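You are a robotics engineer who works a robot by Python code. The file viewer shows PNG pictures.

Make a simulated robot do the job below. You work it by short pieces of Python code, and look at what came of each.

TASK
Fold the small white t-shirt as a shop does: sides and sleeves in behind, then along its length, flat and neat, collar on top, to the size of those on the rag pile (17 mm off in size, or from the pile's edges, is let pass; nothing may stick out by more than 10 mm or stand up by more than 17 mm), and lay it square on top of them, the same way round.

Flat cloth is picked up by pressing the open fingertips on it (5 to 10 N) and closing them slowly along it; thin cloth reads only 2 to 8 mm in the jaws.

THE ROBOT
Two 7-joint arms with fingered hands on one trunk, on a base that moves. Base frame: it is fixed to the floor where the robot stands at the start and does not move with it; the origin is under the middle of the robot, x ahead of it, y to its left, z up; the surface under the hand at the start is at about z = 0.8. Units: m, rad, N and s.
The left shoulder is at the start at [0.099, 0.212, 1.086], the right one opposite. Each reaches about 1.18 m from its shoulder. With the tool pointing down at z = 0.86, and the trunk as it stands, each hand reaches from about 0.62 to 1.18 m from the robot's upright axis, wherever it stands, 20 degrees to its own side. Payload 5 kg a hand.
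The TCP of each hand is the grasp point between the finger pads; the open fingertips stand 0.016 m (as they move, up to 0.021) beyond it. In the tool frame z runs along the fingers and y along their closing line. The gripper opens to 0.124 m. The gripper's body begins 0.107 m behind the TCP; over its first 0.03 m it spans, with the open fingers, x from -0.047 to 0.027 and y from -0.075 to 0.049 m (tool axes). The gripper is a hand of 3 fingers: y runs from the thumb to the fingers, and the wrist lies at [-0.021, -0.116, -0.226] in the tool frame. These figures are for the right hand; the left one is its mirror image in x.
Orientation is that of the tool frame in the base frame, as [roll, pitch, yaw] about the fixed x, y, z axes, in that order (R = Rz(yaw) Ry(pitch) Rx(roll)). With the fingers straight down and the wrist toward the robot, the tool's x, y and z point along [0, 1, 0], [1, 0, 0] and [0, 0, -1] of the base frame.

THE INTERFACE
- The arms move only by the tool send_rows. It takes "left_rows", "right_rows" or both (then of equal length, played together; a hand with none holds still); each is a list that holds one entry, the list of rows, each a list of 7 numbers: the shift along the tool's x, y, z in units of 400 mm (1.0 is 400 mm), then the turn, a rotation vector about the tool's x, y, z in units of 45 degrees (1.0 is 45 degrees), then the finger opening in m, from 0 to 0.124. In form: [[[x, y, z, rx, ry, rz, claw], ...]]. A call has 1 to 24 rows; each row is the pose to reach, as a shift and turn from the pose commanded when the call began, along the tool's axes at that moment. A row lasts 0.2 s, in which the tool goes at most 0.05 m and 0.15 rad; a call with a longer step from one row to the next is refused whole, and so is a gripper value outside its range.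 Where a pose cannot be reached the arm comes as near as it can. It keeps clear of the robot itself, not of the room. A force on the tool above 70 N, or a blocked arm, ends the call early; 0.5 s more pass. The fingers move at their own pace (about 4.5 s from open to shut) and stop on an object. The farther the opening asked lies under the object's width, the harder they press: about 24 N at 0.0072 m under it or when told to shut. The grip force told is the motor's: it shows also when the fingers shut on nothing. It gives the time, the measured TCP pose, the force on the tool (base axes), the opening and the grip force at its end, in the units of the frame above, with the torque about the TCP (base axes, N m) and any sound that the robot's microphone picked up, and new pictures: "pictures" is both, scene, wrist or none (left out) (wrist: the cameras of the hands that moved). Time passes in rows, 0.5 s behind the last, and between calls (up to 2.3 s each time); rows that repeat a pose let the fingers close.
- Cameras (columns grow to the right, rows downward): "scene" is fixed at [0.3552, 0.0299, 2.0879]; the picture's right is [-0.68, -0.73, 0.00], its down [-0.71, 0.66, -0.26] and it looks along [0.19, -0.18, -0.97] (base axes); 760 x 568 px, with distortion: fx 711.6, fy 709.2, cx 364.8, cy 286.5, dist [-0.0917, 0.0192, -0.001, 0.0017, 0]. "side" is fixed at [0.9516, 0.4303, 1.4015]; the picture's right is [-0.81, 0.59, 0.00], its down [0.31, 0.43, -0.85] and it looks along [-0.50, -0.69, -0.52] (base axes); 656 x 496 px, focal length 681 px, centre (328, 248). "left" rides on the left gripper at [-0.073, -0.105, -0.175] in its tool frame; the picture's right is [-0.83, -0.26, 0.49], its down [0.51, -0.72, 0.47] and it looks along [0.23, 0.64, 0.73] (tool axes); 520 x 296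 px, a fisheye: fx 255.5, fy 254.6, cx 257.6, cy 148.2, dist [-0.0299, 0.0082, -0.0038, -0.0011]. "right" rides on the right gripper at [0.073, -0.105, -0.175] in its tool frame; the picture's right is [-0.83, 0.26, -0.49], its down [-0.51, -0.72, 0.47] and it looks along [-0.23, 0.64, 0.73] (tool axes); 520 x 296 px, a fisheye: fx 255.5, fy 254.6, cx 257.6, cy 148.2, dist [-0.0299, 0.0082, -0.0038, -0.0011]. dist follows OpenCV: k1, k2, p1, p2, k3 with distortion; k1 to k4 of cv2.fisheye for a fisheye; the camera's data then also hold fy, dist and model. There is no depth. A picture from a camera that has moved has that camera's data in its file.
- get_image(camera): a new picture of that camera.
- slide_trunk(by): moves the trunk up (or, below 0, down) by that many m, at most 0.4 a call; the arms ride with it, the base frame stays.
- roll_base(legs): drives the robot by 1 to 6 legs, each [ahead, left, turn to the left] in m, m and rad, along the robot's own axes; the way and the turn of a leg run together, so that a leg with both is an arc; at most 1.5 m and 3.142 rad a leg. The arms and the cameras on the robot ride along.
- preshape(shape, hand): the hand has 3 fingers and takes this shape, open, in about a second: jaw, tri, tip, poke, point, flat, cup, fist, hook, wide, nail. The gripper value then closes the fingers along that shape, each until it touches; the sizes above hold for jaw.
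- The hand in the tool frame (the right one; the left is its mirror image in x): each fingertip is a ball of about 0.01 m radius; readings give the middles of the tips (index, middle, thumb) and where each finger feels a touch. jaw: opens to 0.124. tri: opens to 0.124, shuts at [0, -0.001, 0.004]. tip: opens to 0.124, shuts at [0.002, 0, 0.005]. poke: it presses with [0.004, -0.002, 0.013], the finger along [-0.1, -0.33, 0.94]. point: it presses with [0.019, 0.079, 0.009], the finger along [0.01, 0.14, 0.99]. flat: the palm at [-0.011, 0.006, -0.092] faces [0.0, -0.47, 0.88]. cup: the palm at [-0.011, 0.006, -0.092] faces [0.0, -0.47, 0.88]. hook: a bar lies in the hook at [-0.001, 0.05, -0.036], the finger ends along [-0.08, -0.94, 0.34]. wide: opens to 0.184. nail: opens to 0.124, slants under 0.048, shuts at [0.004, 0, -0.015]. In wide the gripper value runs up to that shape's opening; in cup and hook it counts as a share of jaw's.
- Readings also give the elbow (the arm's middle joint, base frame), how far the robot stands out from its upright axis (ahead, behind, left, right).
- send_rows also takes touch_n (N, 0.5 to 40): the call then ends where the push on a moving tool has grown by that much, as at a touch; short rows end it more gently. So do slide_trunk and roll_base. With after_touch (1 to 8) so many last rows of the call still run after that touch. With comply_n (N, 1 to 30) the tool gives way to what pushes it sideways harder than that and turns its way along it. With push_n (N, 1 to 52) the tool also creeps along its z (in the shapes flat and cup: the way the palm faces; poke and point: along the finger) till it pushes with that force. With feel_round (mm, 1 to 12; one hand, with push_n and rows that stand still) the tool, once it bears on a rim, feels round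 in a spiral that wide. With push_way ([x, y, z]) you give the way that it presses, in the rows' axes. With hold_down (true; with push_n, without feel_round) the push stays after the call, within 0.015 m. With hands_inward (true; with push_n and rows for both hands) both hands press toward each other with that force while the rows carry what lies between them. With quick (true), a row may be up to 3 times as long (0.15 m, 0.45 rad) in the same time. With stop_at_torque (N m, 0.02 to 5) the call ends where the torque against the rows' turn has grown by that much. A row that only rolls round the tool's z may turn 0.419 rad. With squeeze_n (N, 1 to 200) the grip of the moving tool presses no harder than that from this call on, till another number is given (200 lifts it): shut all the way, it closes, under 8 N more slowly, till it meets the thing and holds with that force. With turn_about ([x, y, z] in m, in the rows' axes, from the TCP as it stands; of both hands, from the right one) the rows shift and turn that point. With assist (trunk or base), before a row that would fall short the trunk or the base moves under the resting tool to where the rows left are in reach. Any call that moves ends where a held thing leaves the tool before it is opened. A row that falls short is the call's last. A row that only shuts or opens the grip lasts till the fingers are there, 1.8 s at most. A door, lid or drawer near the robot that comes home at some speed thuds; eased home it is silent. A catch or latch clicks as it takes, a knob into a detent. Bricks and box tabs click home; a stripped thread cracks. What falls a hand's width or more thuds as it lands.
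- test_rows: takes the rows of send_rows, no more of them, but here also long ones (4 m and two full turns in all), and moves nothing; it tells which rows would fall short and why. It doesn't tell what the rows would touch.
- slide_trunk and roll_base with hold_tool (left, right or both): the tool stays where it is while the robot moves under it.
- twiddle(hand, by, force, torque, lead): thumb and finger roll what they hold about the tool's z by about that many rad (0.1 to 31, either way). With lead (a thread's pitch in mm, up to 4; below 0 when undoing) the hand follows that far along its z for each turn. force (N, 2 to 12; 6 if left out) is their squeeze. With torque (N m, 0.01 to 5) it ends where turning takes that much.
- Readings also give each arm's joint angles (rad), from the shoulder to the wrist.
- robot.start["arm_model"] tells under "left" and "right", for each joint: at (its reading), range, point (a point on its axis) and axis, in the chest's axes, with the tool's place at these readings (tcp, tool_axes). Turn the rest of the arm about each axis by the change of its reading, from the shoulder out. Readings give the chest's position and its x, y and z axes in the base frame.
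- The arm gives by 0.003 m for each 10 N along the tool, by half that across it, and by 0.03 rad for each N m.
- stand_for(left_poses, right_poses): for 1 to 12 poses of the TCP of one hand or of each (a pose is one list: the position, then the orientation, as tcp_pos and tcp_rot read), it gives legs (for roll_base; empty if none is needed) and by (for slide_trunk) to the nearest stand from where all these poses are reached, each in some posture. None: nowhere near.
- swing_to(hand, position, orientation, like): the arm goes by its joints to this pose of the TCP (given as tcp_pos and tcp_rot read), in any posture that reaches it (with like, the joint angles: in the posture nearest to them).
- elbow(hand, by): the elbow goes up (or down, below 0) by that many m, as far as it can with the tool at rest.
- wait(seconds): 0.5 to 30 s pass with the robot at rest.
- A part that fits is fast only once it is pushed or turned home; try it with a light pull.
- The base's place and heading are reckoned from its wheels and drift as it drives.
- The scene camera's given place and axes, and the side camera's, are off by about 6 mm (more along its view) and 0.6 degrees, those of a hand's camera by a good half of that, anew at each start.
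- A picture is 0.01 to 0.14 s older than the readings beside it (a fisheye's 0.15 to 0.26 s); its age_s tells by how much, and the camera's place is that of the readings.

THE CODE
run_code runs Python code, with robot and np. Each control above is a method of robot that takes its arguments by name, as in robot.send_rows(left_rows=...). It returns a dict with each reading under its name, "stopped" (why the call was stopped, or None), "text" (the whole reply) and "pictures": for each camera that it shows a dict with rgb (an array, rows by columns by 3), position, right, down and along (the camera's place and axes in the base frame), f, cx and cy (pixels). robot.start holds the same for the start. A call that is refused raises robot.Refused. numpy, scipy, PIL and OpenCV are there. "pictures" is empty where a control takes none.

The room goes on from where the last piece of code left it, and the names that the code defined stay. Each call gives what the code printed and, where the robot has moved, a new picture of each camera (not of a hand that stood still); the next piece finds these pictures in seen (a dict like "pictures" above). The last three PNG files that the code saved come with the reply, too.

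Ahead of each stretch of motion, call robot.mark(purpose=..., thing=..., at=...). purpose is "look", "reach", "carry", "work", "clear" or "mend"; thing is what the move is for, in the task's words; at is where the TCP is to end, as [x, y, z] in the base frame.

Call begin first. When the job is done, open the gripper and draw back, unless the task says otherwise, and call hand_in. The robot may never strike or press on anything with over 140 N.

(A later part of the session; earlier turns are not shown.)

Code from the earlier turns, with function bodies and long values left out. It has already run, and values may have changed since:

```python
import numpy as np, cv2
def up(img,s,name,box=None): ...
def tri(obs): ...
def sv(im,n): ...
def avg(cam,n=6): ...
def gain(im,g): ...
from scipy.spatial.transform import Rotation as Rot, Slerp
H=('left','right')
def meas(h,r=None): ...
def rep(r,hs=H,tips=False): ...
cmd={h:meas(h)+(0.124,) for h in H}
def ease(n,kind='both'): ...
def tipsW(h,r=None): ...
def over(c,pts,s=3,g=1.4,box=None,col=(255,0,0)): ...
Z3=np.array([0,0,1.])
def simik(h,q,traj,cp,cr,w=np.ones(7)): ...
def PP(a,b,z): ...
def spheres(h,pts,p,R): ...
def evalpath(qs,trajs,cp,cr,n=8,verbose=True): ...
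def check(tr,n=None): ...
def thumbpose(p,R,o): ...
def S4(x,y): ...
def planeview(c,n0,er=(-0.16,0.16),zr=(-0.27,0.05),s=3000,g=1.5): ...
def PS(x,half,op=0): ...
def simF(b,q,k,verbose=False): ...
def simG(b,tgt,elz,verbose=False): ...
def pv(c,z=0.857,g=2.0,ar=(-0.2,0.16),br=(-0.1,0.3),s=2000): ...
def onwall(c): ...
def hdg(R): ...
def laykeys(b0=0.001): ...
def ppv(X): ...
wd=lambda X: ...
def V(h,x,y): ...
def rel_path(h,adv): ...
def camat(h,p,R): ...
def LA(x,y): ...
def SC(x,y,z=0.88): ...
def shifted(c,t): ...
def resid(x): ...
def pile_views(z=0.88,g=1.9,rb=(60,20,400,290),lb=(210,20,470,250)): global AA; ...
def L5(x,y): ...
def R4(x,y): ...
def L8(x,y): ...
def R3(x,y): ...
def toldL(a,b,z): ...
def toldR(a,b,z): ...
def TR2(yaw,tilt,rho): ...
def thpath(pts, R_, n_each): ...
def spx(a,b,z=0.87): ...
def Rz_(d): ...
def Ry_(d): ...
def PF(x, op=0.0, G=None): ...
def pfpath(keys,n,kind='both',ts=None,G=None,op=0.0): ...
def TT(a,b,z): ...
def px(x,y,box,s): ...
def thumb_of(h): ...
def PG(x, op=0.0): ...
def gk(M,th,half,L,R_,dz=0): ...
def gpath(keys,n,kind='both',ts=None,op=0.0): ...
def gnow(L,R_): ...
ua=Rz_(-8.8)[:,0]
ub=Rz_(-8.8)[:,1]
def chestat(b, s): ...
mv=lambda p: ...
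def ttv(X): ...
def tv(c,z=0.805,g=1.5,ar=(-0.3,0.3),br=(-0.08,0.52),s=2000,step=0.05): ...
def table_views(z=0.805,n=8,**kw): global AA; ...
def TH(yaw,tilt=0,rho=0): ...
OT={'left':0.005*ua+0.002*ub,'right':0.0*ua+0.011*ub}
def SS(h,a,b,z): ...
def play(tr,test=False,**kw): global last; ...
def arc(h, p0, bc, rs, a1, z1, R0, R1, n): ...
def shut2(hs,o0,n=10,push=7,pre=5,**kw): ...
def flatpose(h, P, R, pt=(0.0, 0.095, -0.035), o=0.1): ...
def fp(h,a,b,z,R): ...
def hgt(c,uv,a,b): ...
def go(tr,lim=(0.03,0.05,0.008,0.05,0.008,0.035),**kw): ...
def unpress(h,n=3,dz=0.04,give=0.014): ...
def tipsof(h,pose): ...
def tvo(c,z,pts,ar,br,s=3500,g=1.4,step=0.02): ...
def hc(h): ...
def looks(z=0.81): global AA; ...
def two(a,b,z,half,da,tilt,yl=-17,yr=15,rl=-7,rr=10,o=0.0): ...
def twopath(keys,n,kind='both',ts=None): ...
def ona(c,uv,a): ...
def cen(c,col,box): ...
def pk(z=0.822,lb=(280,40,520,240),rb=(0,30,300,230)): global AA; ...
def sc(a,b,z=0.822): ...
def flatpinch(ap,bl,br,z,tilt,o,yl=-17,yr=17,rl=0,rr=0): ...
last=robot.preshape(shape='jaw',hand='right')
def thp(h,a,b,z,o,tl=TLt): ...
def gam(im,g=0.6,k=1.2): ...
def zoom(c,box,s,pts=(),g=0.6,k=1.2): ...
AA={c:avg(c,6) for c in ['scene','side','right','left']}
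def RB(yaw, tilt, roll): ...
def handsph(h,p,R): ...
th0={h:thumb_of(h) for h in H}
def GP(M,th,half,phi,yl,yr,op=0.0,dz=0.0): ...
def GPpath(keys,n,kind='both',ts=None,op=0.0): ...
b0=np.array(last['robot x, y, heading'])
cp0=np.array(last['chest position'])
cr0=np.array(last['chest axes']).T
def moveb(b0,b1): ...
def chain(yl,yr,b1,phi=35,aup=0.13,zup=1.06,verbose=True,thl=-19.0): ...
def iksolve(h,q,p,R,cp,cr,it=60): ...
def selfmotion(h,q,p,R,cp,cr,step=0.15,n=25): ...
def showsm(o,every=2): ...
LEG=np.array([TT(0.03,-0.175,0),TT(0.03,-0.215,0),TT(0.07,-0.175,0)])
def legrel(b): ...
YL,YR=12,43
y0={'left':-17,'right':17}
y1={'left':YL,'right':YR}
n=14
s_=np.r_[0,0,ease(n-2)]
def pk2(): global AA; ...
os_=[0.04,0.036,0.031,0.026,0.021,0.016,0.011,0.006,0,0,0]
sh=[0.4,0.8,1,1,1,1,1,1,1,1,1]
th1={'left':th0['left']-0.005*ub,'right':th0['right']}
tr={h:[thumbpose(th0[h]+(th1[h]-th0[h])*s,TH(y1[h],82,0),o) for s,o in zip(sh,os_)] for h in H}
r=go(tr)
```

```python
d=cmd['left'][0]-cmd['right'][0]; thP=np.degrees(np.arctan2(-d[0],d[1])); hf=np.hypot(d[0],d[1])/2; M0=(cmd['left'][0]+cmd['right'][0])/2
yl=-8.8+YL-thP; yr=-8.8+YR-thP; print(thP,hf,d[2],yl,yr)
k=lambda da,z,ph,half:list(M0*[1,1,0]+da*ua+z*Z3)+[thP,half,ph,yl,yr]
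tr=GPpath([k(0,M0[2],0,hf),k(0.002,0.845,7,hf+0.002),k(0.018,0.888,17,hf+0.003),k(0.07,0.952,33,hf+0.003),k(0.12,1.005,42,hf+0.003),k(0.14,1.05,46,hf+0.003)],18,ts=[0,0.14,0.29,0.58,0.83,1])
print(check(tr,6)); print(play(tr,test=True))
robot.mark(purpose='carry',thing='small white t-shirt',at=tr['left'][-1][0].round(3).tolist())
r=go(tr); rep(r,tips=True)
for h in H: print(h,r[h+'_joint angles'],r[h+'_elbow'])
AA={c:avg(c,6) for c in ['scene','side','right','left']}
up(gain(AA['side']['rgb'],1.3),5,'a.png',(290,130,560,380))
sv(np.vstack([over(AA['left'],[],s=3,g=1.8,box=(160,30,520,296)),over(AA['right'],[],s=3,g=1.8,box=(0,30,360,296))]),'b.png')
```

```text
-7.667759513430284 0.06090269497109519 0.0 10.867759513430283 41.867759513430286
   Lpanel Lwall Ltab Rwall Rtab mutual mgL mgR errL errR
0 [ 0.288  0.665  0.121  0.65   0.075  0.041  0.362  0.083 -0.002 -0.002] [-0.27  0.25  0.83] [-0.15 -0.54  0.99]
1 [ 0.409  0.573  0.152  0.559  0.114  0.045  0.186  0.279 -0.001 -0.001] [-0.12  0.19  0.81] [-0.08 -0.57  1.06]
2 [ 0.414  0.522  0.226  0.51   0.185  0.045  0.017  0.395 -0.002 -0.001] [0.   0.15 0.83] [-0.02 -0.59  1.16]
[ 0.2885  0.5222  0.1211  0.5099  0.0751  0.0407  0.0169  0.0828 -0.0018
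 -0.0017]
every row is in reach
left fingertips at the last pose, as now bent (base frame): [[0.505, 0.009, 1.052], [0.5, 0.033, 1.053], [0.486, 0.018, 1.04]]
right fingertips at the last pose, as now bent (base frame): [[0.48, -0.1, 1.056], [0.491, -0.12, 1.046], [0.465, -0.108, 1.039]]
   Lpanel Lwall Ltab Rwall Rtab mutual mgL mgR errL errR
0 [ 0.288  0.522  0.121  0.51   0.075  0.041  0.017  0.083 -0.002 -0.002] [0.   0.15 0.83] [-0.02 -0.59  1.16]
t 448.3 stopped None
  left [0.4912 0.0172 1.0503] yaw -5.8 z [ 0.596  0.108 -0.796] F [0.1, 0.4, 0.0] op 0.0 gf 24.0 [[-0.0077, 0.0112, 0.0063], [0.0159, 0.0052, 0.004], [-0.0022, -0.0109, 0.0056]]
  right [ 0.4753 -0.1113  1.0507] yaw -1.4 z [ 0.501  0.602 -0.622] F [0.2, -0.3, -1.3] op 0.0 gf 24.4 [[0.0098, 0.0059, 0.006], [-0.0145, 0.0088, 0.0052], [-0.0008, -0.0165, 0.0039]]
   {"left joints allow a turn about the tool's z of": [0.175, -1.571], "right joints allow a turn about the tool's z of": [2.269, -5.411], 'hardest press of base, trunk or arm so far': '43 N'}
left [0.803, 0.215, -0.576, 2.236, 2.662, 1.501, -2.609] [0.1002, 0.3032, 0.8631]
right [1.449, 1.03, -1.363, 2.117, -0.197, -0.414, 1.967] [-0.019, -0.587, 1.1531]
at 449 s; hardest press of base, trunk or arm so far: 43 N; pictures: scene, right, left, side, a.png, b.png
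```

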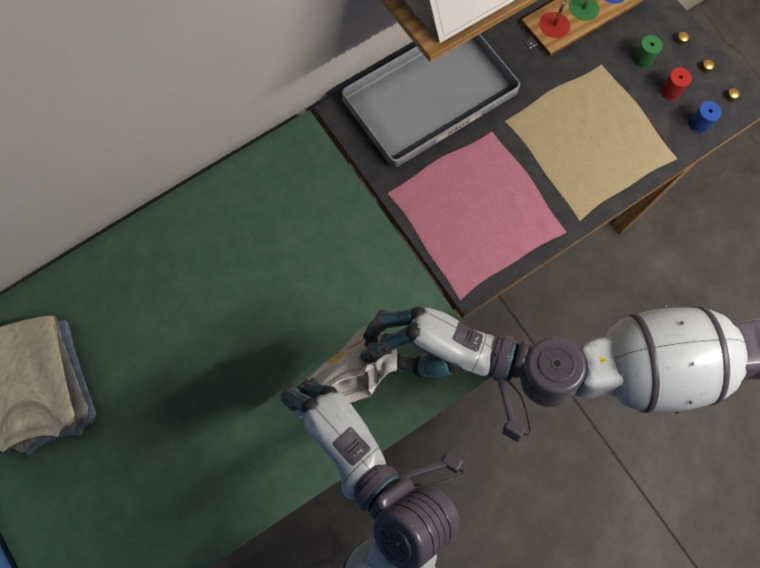

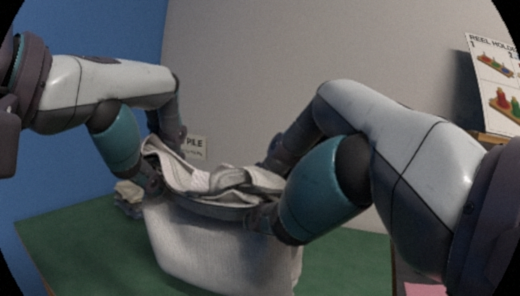

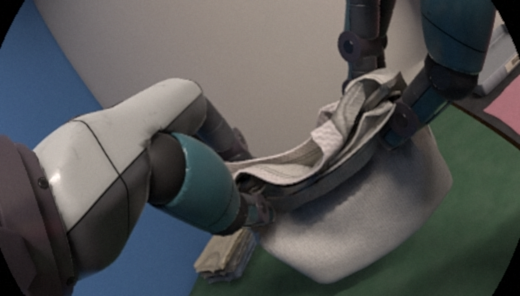

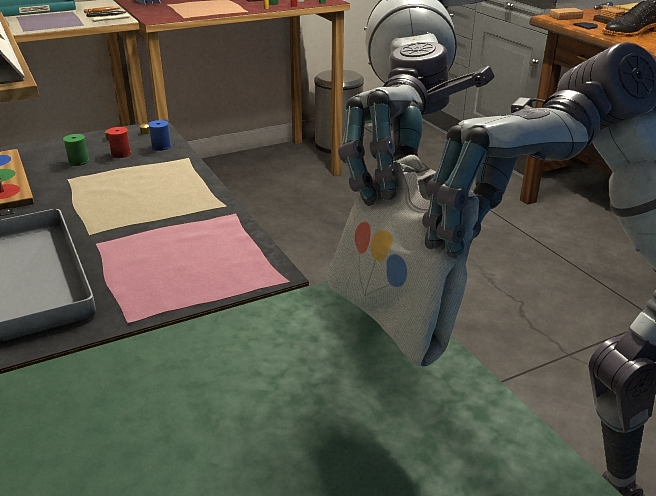

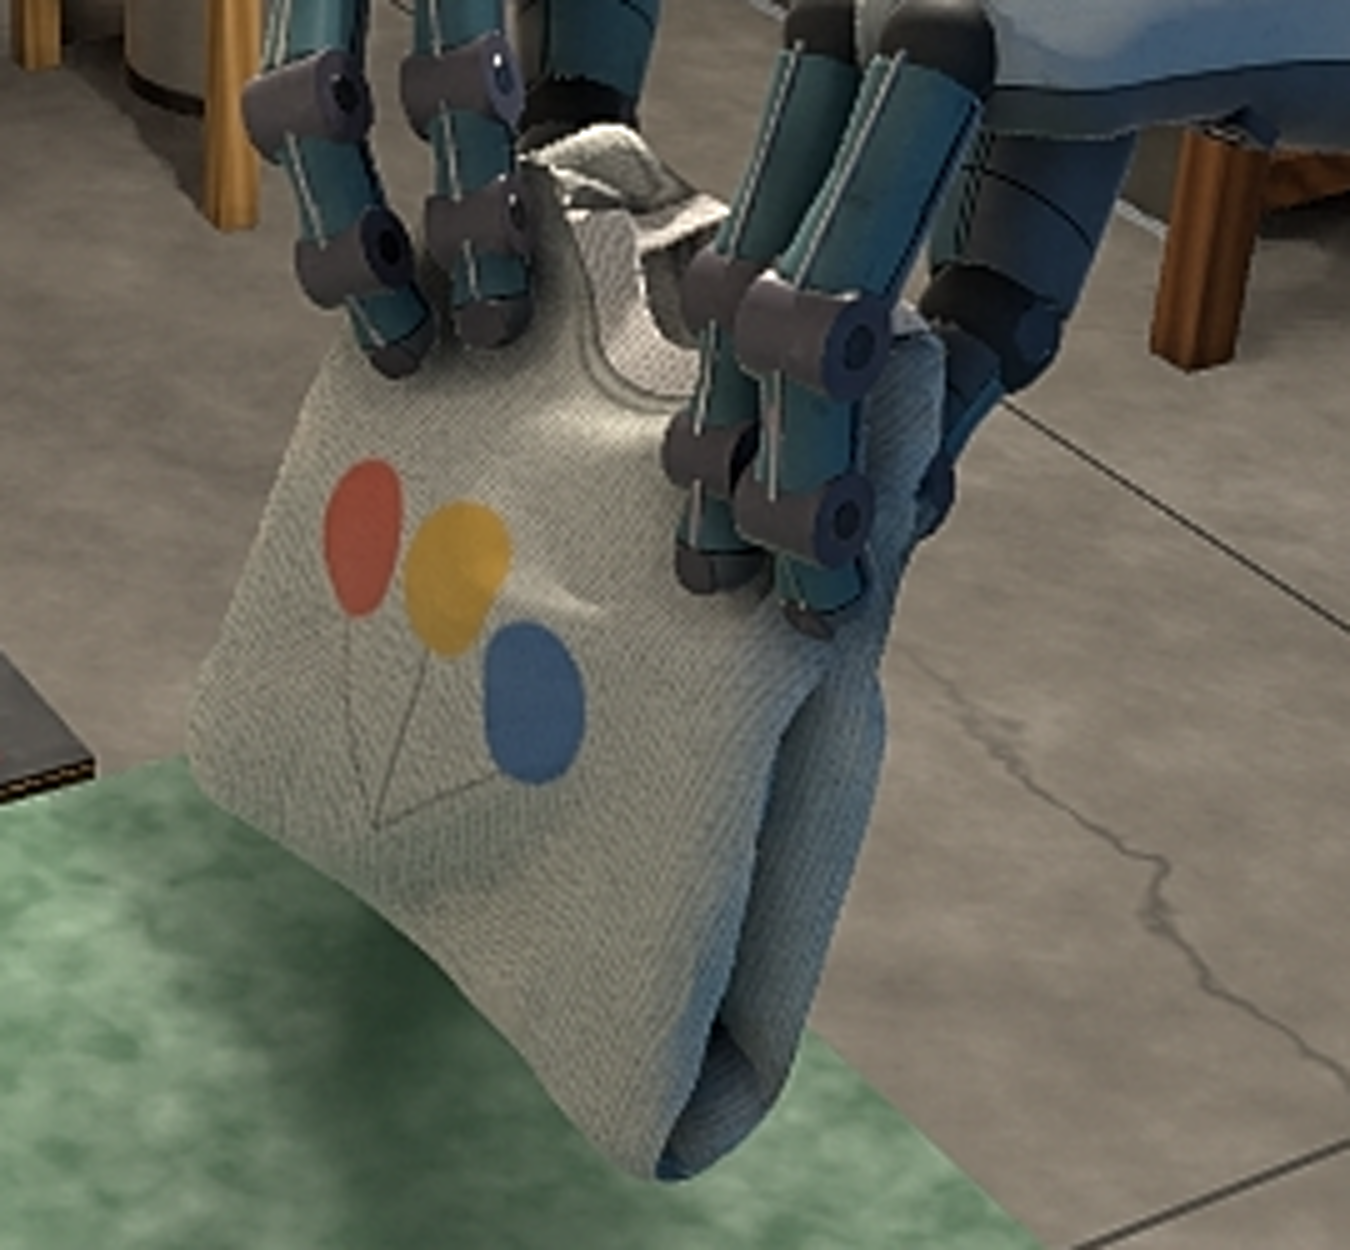

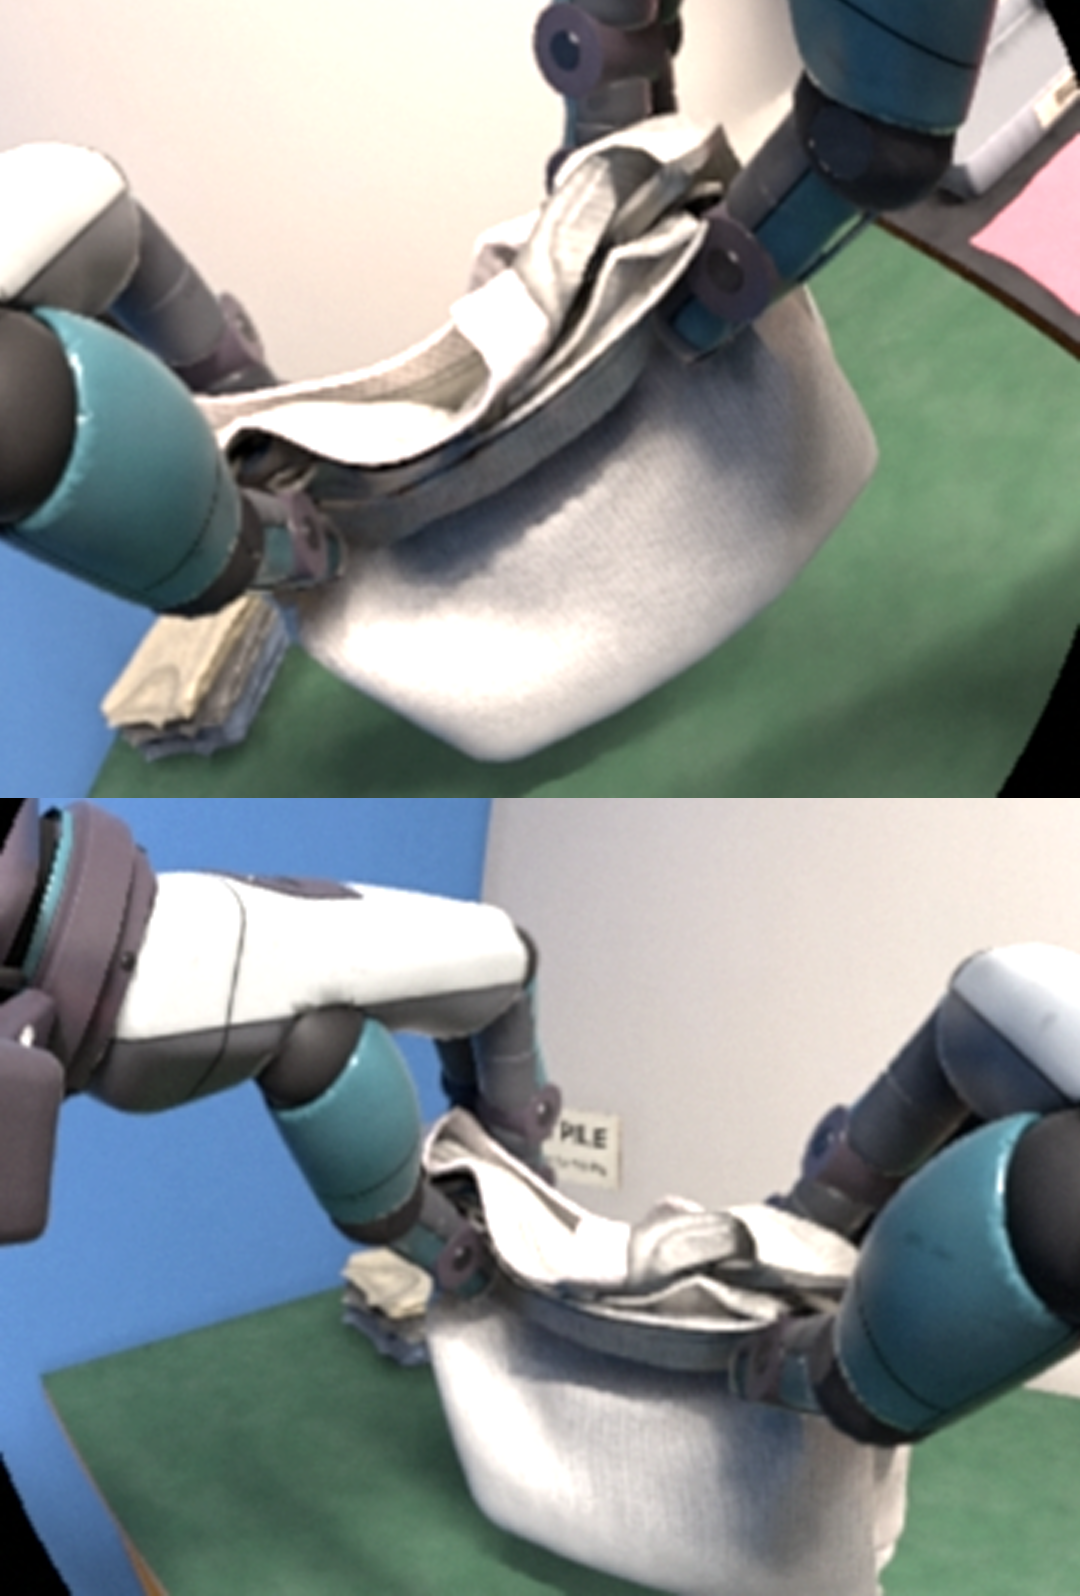

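```python
sD=dict(AA['side']); sD['position']=sD['position']-0.0185*ua
Mh=(cmd['left'][0]+OT['left']+cmd['right'][0]+OT['right'])/2
def rel(X): return ((X-Mh)@Rz_(thP)).round(4)
X,e=tri([(sD,(423,365)),(hc('left'),(323,283)),(hc('right'),(163,271))]); print('left-bottom',rel(X),e)
X,e=tri([(sD,(329,284)),(hc('left'),(452,183))]); print('right-bottom',rel(X),e)
qA={'left':[0.047,0.154,-0.239,1.791,0.038,0.672,0.023],'right':[0.328,0.552,-0.803,1.78,-2.236,-0.899,2.491]}
qB={'left':[0.159,0.204,-0.593,1.747,0.89,1.038,-1.028],'right':[0.703,0.799,-1.21,1.695,-2.299,-0.998,2.92]}
trLift=tr
for wv in ([1,1,1,1,1,1,1],[1,1,1,1,4,4,4],[1,1,1,1,10,10,10],[1,1,1,1,40,40,40]):
    print(wv)
    for h in H:
        o=simik(h,qB[h],trLift[h],cp0,cr0,w=np.array(wv,float)); print('  ',h,o[-1][0].round(2),o[-1][1][3].round(2))
print(last['left_joint angles'],last['left_elbow'],last['right_joint angles'],last['right_elbow'])
```

```text
left-bottom [ 0.0183  0.0826 -0.1473] [array([3.4, 1.3]), array([ 3.5, -0.5]), array([ 0.3, -2.5])]
right-bottom [ 0.0438 -0.0971 -0.1375] [array([-1.3, -1.5]), array([-0.4,  2.2])]
[1, 1, 1, 1, 1, 1, 1]
   left [ 0.63 -0.15 -0.34  2.23  2.55  1.28 -2.98] [0.   0.15 0.83]
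   right [ 1.46  1.03 -1.38  2.12 -0.2  -0.42  1.97] [-0.02 -0.59  1.16]
[1, 1, 1, 1, 4, 4, 4]
   left [ 0.66 -0.06 -0.38  2.23  2.57  1.33 -2.9 ] [0.02 0.19 0.83]
   right [ 1.26  0.99 -1.14  2.12  0.03 -0.4   1.66] [-0.03 -0.58  1.11]
[1, 1, 1, 1, 10, 10, 10]
   left [ 0.68 -0.02 -0.41  2.23  2.58  1.36 -2.85] [0.03 0.21 0.83]
   right [ 1.17  0.97 -1.02  2.12  0.14 -0.41  1.51] [-0.04 -0.57  1.08]
[1, 1, 1, 1, 40, 40, 40]
   left [ 0.69  0.01 -0.43  2.23  2.59  1.38 -2.83] [0.04 0.22 0.84]
   right [ 1.1   0.94 -0.94  2.12  0.23 -0.42  1.38] [-0.05 -0.56  1.07]
[0.803, 0.215, -0.576, 2.236, 2.662, 1.501, -2.609] [0.1002, 0.3032, 0.8631] [1.449, 1.03, -1.363, 2.117, -0.197, -0.414, 1.967] [-0.019, -0.587, 1.1531]
at 449 s; hardest press of base, trunk or arm so far: 43 N; pictures: none, as the robot has not moved
```

```python
HF=hf+0.003
Mu=(cmd['left'][0]+cmd['right'][0])/2
def chain2(b,qL=None,thl=-18.5,verbose=True,phiE=38):
    b1=(b[0],b[1],np.radians(b[2])); Rr,t=moveb(b0,b1)
    q={'left':qL if qL is not None else last['left_joint angles'],'right':last['right_joint angles']}
    rr=[]
    for s in np.linspace(0,1,7)[1:]:
        R2,t2=moveb(b0,b0+(np.array(b1)-b0)*s)
        _,r=evalpath(q,{h:[(R2@cmd[h][0]+t2,R2@cmd[h][1],0)] for h in H},R2@cp0+t2,R2@cr0,verbose=False); rr.append(r[0])
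    print('drive',np.min(rr,0).round(3),'arrive',(Rr@Mu+t).round(3),ppv(Rr@Mu+t))
    th1=thP+np.degrees(b1[2]-b0[2])
    kk=lambda a,z,ph:list(PP(a,0.014,z))+[thl,HF,ph,yl,yr]
    p1=GPpath([list(Rr@Mu+t)+[th1,HF,46,yl,yr],kk(0.185,1.03,46)],15)
    p2=GPpath([kk(0.185,1.03,46),kk(0.18,1.0,46),kk(0.13,0.95,42),kk(0.07,0.885,phiE),kk(0.01,0.885,phiE)],20)
    tr={h:p1[h]+p2[h] for h in H}
    q,r2=evalpath(q,tr,Rr@cp0+t,Rr@cr0,n=5,verbose=verbose)
    print({h:np.round(q[h],2) for h in H})
    return np.vstack([rr,r2]).min(0)
chain2((0.035,-0.095,38))
o=[x for x in selfmotion('left',last['left_joint angles'],*cmd['left'][:2],cp0,cr0) if x[2]>0]; showsm(o)
```

```text
drive [ 0.186  0.473  0.186  0.242  0.243  0.045  0.2    0.397 -0.    -0.   ] arrive [0.586 0.353 1.05 ] [-0.1593 -0.1084  1.05  ]
   Lpanel Lwall Ltab Rwall Rtab mutual mgL mgR errL errR
0 [ 0.157  0.409  0.13   0.243  0.234  0.045  0.004  0.402 -0.03  -0.001] [0.15 0.22 0.86] [ 0.64 -0.38  1.14]
1 [ 0.125  0.239  0.079  0.21   0.221 -0.054  0.004  0.474 -0.241 -0.001] [0.26 0.18 0.92] [ 0.65 -0.33  1.12]
2 [ 0.053  0.115  0.08   0.131  0.211 -0.038  0.004  0.665 -0.317 -0.001] [0.32 0.42 1.23] [ 0.66 -0.26  1.11]
3 [ 0.053  0.115  0.257  0.131  0.193  0.045  0.103  0.789 -0.    -0.   ] [0.32 0.41 1.21] [ 0.65 -0.26  1.1 ]
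4 [ 0.042  0.12   0.185  0.136  0.135  0.045  0.115  0.713 -0.001 -0.001] [0.26 0.45 1.14] [ 0.64 -0.24  1.06]
5 [ 0.027  0.187  0.104  0.202  0.057  0.045  0.174  0.607 -0.001 -0.002] [0.19 0.46 1.05] [ 0.61 -0.21  1.02]
6 [ 0.018  0.257  0.104  0.272  0.057  0.045  0.197  0.527 -0.    -0.   ] [0.14 0.48 1.05] [ 0.6  -0.19  1.01]
{'left': array([ 1.39,  0.46, -1.23,  1.15,  2.67, -0.17, -1.74]), 'right': array([ 1.26,  0.53, -1.4 ,  1.66, -0.62, -1.48,  2.14])}
   [ 1.11  0.52 -0.94  2.23  2.85  1.67 -2.19] elbow [0.2  0.42 0.97] mg 0.01 [0.157 0.522 0.204]
   [ 0.97  0.42 -0.78  2.23  2.77  1.61 -2.36] elbow [0.17 0.38 0.92] mg 0.09 [0.2   0.522 0.204]
   [ 0.86  0.29 -0.64  2.23  2.7   1.54 -2.52] elbow [0.12 0.33 0.88] mg 0.17 [0.255 0.522 0.203]
   [ 0.76  0.14 -0.52  2.23  2.63  1.45 -2.69] elbow [0.08 0.27 0.85] mg 0.23 [0.321 0.522 0.214]
   [ 0.67 -0.03 -0.4   2.23  2.58  1.35 -2.87] elbow [0.03 0.2  0.83] mg 0.13 [0.391 0.522 0.219]
at 449 s; hardest press of base, trunk or arm so far: 43 N; pictures: none, as the robot has not moved
```

```python
def reachpath(Ms,th1,thl,lag,phm,zm,n=18,Mend=None,phe=46):
    Me=PP(0.185,0.014,1.03) if Mend is None else Mend
    out={h:[] for h in H}
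    for s in ease(n):
        u=min(1,s/ (1-0.35*lag)); u=np.sin(u*np.pi/2)*lag+u*(1-lag)
        v=np.clip((s-0.5*lag)/(1-0.5*lag),0,1); v=(3*v*v-2*v**3)*0.5+0.5*v
        bump=np.sin(np.pi*s)
        g=GP(Ms+(Me-Ms)*u+Z3*zm*bump,th1+(thl-th1)*v,HF,46+(phe-46)*s+phm*bump,yl,yr)
        for h in H: out[h].append(g[h])
    return out
def try_(b,lag,phm,zm,verbose=False,thl=-18.5,phiE=38):
    b1=(b[0],b[1],np.radians(b[2])); Rr,t=moveb(b0,b1); th1=thP+np.degrees(b1[2]-b0[2])
    q={h:last[h+'_joint angles'] for h in H}
    kk=lambda a,z,ph:list(PP(a,0.014,z))+[thl,HF,ph,yl,yr]
    p1=reachpath(Rr@Mu+t,th1,thl,lag,phm,zm,n=20)
    p2=GPpath([kk(0.185,1.03,46),kk(0.18,1.0,46),kk(0.13,0.95,42),kk(0.07,0.885,phiE),kk(0.02,0.885,phiE)],10)
    tr={h:p1[h]+p2[h] for h in H}
    q,r2=evalpath(q,tr,Rr@cp0+t,Rr@cr0,n=5,verbose=verbose)
    return r2.min(0),q
np.set_printoptions(linewidth=160)
for b in [(0.02,-0.10,38)]:
  for lag in (0.5,1):
    for phm in (-35,-20,0,15):
        for zm in (0,):
            m,q=try_(b,lag,phm,zm); print(b,lag,phm,zm,m.round(3),q['left'].round(2))
```

```text
(0.02, -0.1, 38) 0.5 -35 0 [ 0.02   0.115  0.068  0.127 -0.039  0.045  0.252  0.434 -0.002 -0.002] [ 1.35  0.37 -1.09  1.06  2.35 -0.25 -1.53]
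(0.02, -0.1, 38) 0.5 -20 0 [ 0.02   0.115  0.104  0.123  0.022  0.045  0.003  0.433 -0.002 -0.001] [ 1.43  0.4  -1.26  1.06  2.8  -0.2  -1.85]
(0.02, -0.1, 38) 0.5 0 0 [-0.038  0.115  0.069  0.116  0.057 -0.009  0.     0.432 -0.23  -0.001] [ 1.57 -0.06 -1.03  0.04  2.77 -0.74 -2.09]
(0.02, -0.1, 38) 0.5 15 0 [ 0.04   0.115  0.091  0.111  0.057 -0.071  0.     0.433 -0.301 -0.002] [ 1.55 -0.4  -0.93  0.04  2.86 -0.35 -2.33]
(0.02, -0.1, 38) 1 -35 0 [ 0.02   0.115  0.076  0.042 -0.023  0.045  0.006  0.454 -0.001 -0.002] [ 1.43  0.4  -1.26  1.06  2.81 -0.2  -1.85]
(0.02, -0.1, 38) 1 -20 0 [ 0.02   0.115  0.099  0.047  0.026  0.045  0.     0.453 -0.002 -0.002] [ 1.43  0.4  -1.27  1.06  2.81 -0.2  -1.86]
(0.02, -0.1, 38) 1 0 0 [-0.038  0.115  0.069  0.041  0.057 -0.047  0.     0.452 -0.21  -0.002] [ 1.55 -0.07 -0.35  0.06  2.07 -0.74 -2.06]
(0.02, -0.1, 38) 1 15 0 [ 0.04   0.115  0.089  0.026  0.057 -0.075  0.     0.453 -0.306 -0.002] [ 1.55 -0.4  -0.91  0.05  2.86 -0.34 -2.35]
at 449 s; hardest press of base, trunk or arm so far: 43 N; pictures: none, as the robot has not moved
```

```python
TW=6
def reachpath(Ms,th1,thl,lag,phm,zm,n=20,Mend=None,phe=40):
    Me=PP(0.175,0.012,1.04) if Mend is None else Mend
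    out={h:[] for h in H}
    for s in ease(n):
        u=min(1,s/(1-0.35*lag)); u=np.sin(u*np.pi/2)*lag+u*(1-lag)
        v=np.clip((s-0.5*lag)/(1-0.5*lag),0,1); v=(3*v*v-2*v**3)*0.5+0.5*v
        bump=np.sin(np.pi*s)
        g=GP(Ms+(Me-Ms)*u+Z3*zm*bump,th1+(thl-th1)*v,HF,46+(phe-46)*s+phm*bump,yl+TW*v,yr+TW*v)
        for h in H: out[h].append(g[h])
    return out
def try_(b,lag,phm,zm,phe=40,verbose=False,thl=-20,phiE=41):
    b1=(b[0],b[1],np.radians(b[2])); Rr,t=moveb(b0,b1); th1=thP+np.degrees(b1[2]-b0[2])
    q={h:last[h+'_joint angles'] for h in H}
    kk=lambda a,z,ph:list(PP(a,0.012,z))+[thl,HF,ph,yl+TW,yr+TW]
    p1=reachpath(Rr@Mu+t,th1,thl,lag,phm,zm,n=20,phe=phe)
    p2=GPpath([kk(0.175,1.04,phe),kk(0.165,0.99,(phe+phiE)/2),kk(0.125,0.945,phiE),kk(0.07,0.885,phiE),kk(0.02,0.885,phiE)],10)
    tr={h:p1[h]+p2[h] for h in H}
    q,r2=evalpath(q,tr,Rr@cp0+t,Rr@cr0,n=5,verbose=verbose)
    return r2.min(0),q
for b in [(0.03,-0.097,38)]:
  for lag in (0.2,0.5):
    for phm in (-15,-22,-30):
        for phe in (30,40):
            m,q=try_(b,lag,phm,0.04,phe); print(lag,phm,phe,m.round(3),q['left'].round(2))
```

```text
0.2 -15 30 [ 0.042  0.136  0.114  0.149  0.026  0.045  0.003  0.42  -0.002 -0.002] [ 1.46  0.44 -1.35  1.17  2.8  -0.04 -1.86]
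0.2 -15 40 [ 0.042  0.128  0.114  0.143  0.037  0.045  0.004  0.42  -0.002 -0.002] [ 1.46  0.44 -1.34  1.17  2.72 -0.04 -1.78]
0.2 -22 30 [ 0.042  0.136  0.114  0.15   0.004  0.045  0.093  0.42  -0.002 -0.002] [ 1.46  0.44 -1.34  1.17  2.72 -0.04 -1.77]
0.2 -22 40 [ 0.042  0.128  0.114  0.144  0.024  0.045  0.002  0.42  -0.002 -0.002] [ 1.46  0.44 -1.34  1.17  2.72 -0.04 -1.77]
0.2 -30 30 [ 0.042  0.136  0.088  0.151 -0.041  0.045  0.247  0.421 -0.001 -0.002] [ 1.22  0.33 -0.86  1.17  1.5  -0.29 -0.93]
0.2 -30 40 [ 0.042  0.128  0.107  0.145 -0.006  0.045  0.008  0.421 -0.002 -0.002] [ 1.46  0.44 -1.34  1.17  2.72 -0.04 -1.77]
0.5 -15 30 [ 0.042  0.136  0.114  0.14  -0.008  0.045  0.     0.427 -0.002 -0.002] [ 1.46  0.44 -1.35  1.17  2.81 -0.04 -1.86]
0.5 -15 40 [ 0.042  0.128  0.114  0.135  0.025  0.045  0.     0.427 -0.002 -0.002] [ 1.46  0.44 -1.34  1.17  2.73 -0.04 -1.78]
0.5 -22 30 [ 0.042  0.136  0.113  0.143 -0.039  0.045  0.237  0.428 -0.002 -0.002] [ 1.44  0.44 -1.32  1.17  2.47 -0.05 -1.55]
0.5 -22 40 [ 0.042  0.128  0.114  0.137 -0.001  0.045  0.001  0.427 -0.001 -0.002] [ 1.46  0.44 -1.34  1.17  2.72 -0.04 -1.77]
0.5 -30 30 [ 0.037  0.136  0.091  0.145 -0.055  0.045  0.249  0.428 -0.002 -0.002] [ 1.55  0.46 -1.52  1.17  1.18  0.09 -0.1 ]
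0.5 -30 40 [ 0.042  0.128  0.103  0.139 -0.033  0.045  0.008  0.428 -0.002 -0.002] [ 1.46  0.44 -1.34  1.17  2.72 -0.04 -1.77]
at 449 s; hardest press of base, trunk or arm so far: 43 N; pictures: none, as the robot has not moved
```

```python
def legto(b0,b1):
    th=b1[2]-b0[2]; d=Rz_(np.degrees(b0[2]))[:2,:2].T@(np.array(b1[:2])-b0[:2])
    V=np.array([[np.sin(th),-(1-np.cos(th))],[1-np.cos(th),np.sin(th)]])/th
    return list(np.linalg.solve(V,d))+[th]
def arcpts(b0,leg,n=8):
    out=[]
    for s in np.linspace(0,1,n+1)[1:]:
        th=leg[2]*s; V=np.array([[np.sin(th),-(1-np.cos(th))],[1-np.cos(th),np.sin(th)]])/th
        d=Rz_(np.degrees(b0[2]))[:2,:2]@V@(np.array(leg[:2])*s); out.append(np.r_[np.array(b0[:2])+d,b0[2]+th])
    return out
bOld=np.array([0.1005,-0.0097,np.radians(21.9)])
print('start->old',[legrel(b)[0].round(3).tolist() for b in arcpts(np.zeros(3),legto(np.zeros(3),bOld))])
bN=np.array([0.03,-0.097,np.radians(38)]); leg=legto(b0,bN); print(np.round(leg,4))
print('now->new',[legrel(b)[0].round(3).tolist() for b in arcpts(b0,leg,12)])
for b in arcpts(b0,leg,6):
    R2,t2=moveb(b0,b); C,r_=spheres('right',simik('right',last['right_joint angles'],[cmd['right']],cp0,cr0)[0][1],*cmd['right'][:2]); C=C@R2.T+t2
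    print(b.round(3),'hands',(R2@Mu+t2).round(3),'R elbow',C[1].round(2),'shelf corner gap %.3f'%(np.linalg.norm(C-[0.753,-0.486,1.11],axis=1)-r_).min())
```

```text
start->old [[0.345, -0.221], [0.322, -0.233], [0.299, -0.245], [0.275, -0.255], [0.25, -0.264], [0.225, -0.271], [0.2, -0.278], [0.174, -0.283]]
[ 0.2093 -0.2169  0.8302]
now->new [[0.593, -0.188], [0.562, -0.209], [0.529, -0.229], [0.495, -0.247], [0.46, -0.262], [0.424, -0.274], [0.387, -0.284], [0.35, -0.292], [0.312, -0.296], [0.274, -0.299], [0.236, -0.298], [0.198, -0.295]]
[-0.188  0.018 -0.029] hands [0.522 0.012 1.05 ] R elbow [ 0.1  -0.59  1.15] shelf corner gap 0.412
[-0.151 -0.017  0.11 ] hands [0.553 0.075 1.05 ] R elbow [ 0.22 -0.58  1.15] shelf corner gap 0.348
[-0.111 -0.046  0.248] hands [0.574 0.142 1.05 ] R elbow [ 0.33 -0.55  1.15] shelf corner gap 0.287
[-0.066 -0.069  0.386] hands [0.586 0.211 1.05 ] R elbow [ 0.44 -0.51  1.15] shelf corner gap 0.219
[-0.019 -0.087  0.525] hands [0.588 0.282 1.05 ] R elbow [ 0.55 -0.45  1.15] shelf corner gap 0.129
[ 0.03  -0.097  0.663] hands [0.581 0.351 1.05 ] R elbow [ 0.64 -0.38  1.15] shelf corner gap 0.074
at 449 s; hardest press of base, trunk or arm so far: 43 N; pictures: none, as the robot has not moved
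```

```python
Rr,t=moveb(b0,bN)
robot.mark(purpose='carry',thing='small white t-shirt',at=(Rr@cmd['left'][0]+t).round(3).tolist())
cmd_prev={h:cmd[h] for h in H}
last=r=robot.roll_base(legs=[[float(x) for x in leg]]); rep(r,tips=True)
b1=np.array(r['robot x, y, heading']); print(b1,r['chest position'])
Rr,t=moveb(b0,b1)
for h in H:
    p,R=meas(h); print(h,(Rr@cmd_prev[h][0]+t-p).round(4),Rot.from_matrix(Rr@cmd_prev[h][1]@R.T).as_rotvec().round(4),r[h+'_joint angles'],r[h+'_elbow'])
    cmd[h]=(Rr@cmd_prev[h][0]+t,Rr@cmd_prev[h][1],0.0)
AA={c:avg(c,6) for c in ['scene','side','right','left']}
up(gain(AA['scene']['rgb'],1.2),2,'a.png')
sv(np.vstack([over(AA['left'],[],s=3,g=1.8),over(AA['right'],[],s=3,g=1.8)]),'b.png')
```

```text
t 451.5 stopped None
  left [0.5403 0.4013 1.051 ] yaw 41.9 z [ 0.323  0.514 -0.794] F [-0.4, 0.3, 0.2] op 0.0 gf 24.1 [[-0.0077, 0.0112, 0.0063], [0.0159, 0.0052, 0.004], [-0.0003, -0.0109, 0.0053]]
  right [0.6239 0.3025 1.0514] yaw 46.2 z [-0.106  0.775 -0.623] F [0.1, -0.3, -0.5] op 0.0 gf 24.2 [[0.0098, 0.0059, 0.006], [-0.0163, 0.0091, 0.0047], [0.0003, -0.015, 0.0044]]
   {'hardest press of base, trunk or arm so far': '43 N'}
[ 0.0303 -0.0912  0.667 ] [0.0638, -0.0691, 1.2928]
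left [-0.0023  0.0068 -0.001 ] [-0.0017  0.0029  0.002 ] [0.803, 0.215, -0.576, 2.236, 2.662, 1.499, -2.609] [0.066, 0.3051, 0.863]
right [-0.0036  0.0078 -0.0014] [-0.0054 -0.0016  0.0074] [1.447, 1.028, -1.361, 2.119, -0.199, -0.415, 1.967] [0.6431, -0.3829, 1.153]
at 453 s; hardest press of base, trunk or arm so far: 43 N; pictures: scene, right, left, side, a.png, b.png
```

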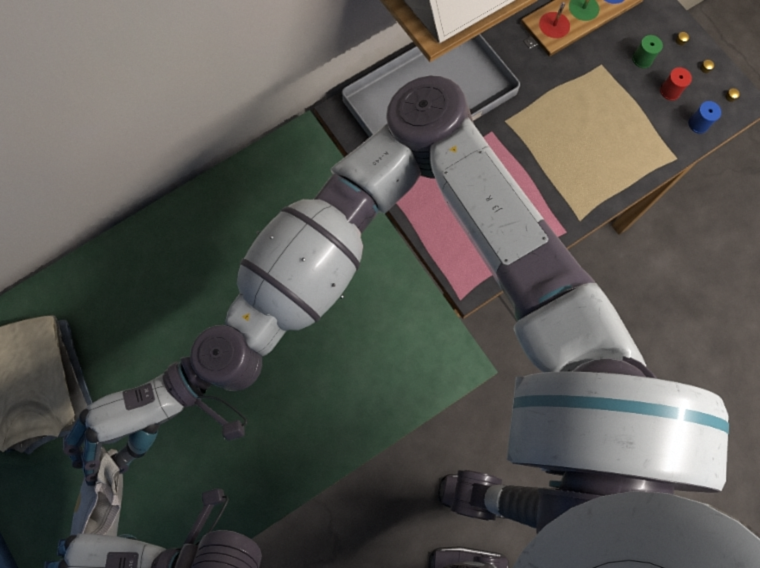

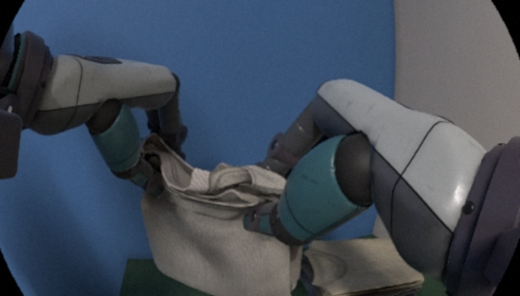

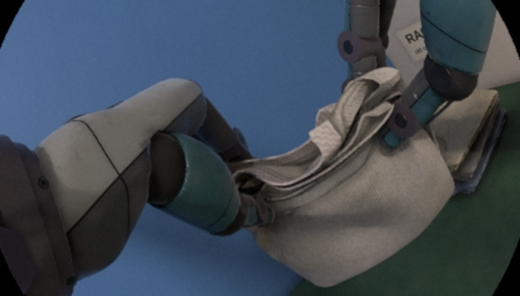

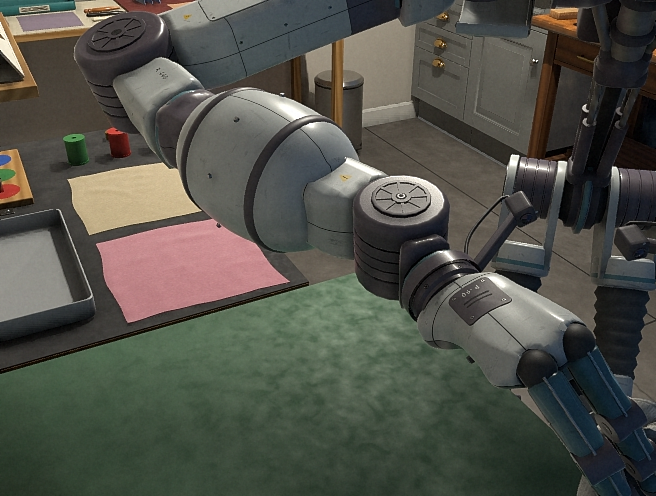

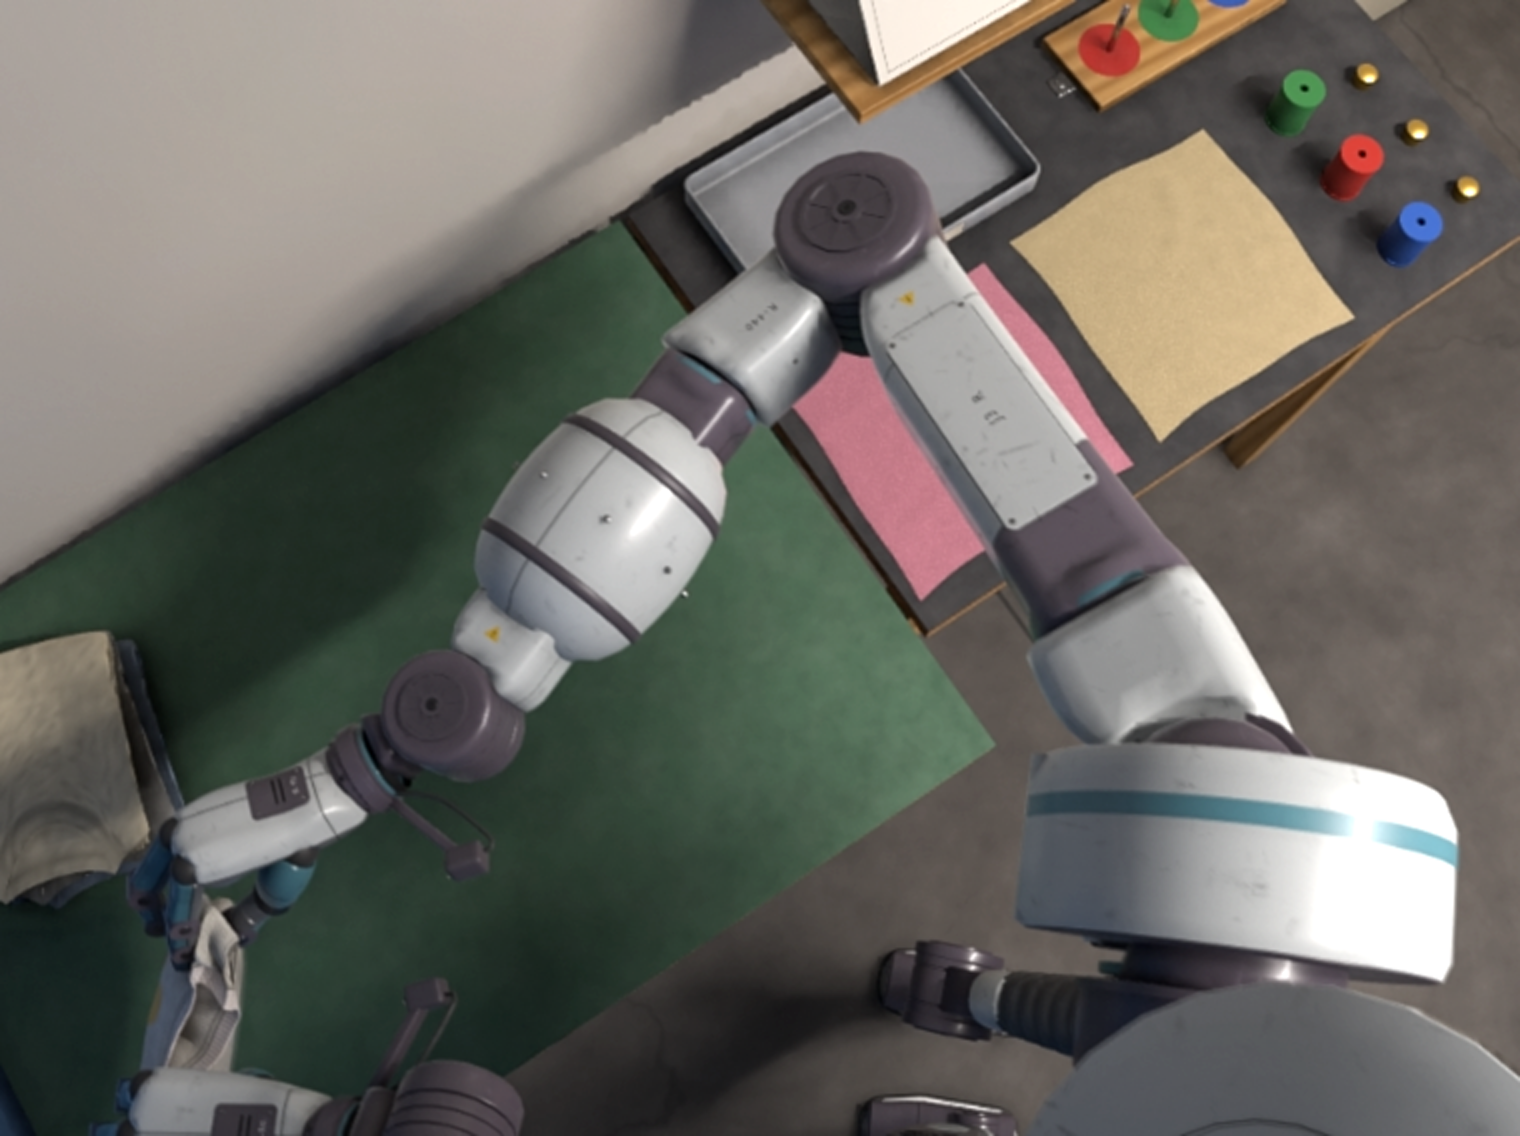

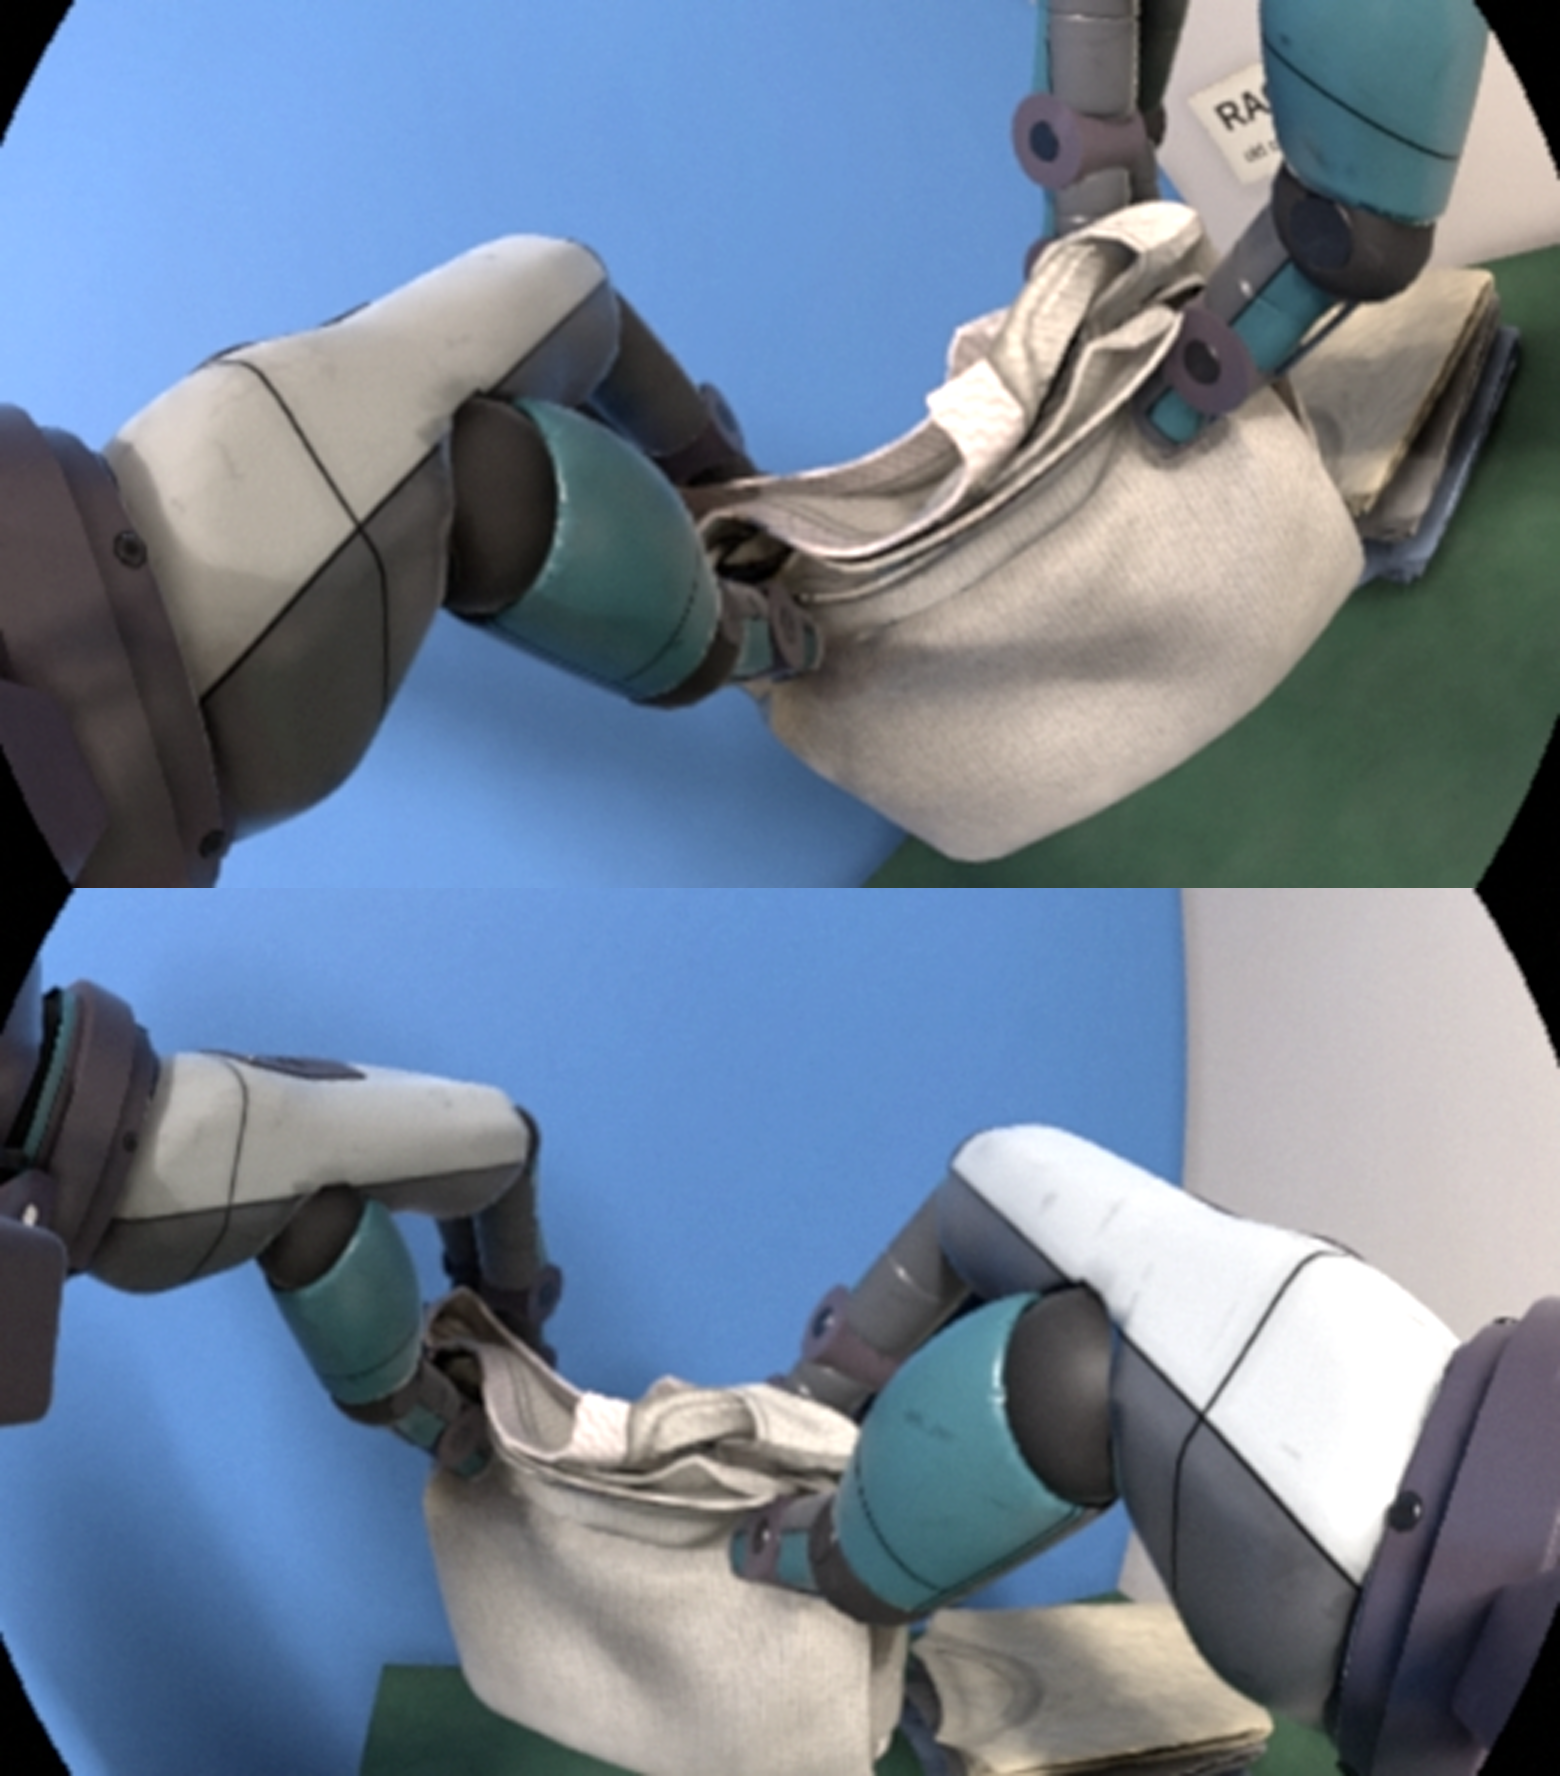

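```python
for h in H: cmd[h]=(*meas(h),0.0)
feat=[PP(-0.002,-0.023,0.857),PP(0.010,0.075,0.857),PP(0.016,-0.062,0.857),PP(0.207,-0.082,0.857)]
wl=[np.array([0.71,0.585,0.797])+ua*s for s in np.arange(-0.3,0.45,0.05)]
A=over(AA['left'],feat+wl,s=6,g=1.8,box=(400,60,520,210)); B=over(AA['right'],feat+wl,s=6,g=1.8,box=(280,200,450,296))
sv(A,'a.png'); sv(B,'b.png')
tp=list(tipsW('right'))+list(tipsW('left'))
camp=[AA[h]['position'] for h in H]
sv(over(AA['scene'],tp+camp,s=5,g=1.5,box=(30,370,290,568)),'c.png')
```

```text
at 453 s; hardest press of base, trunk or arm so far: 43 N; pictures: a.png, b.png, c.png
```

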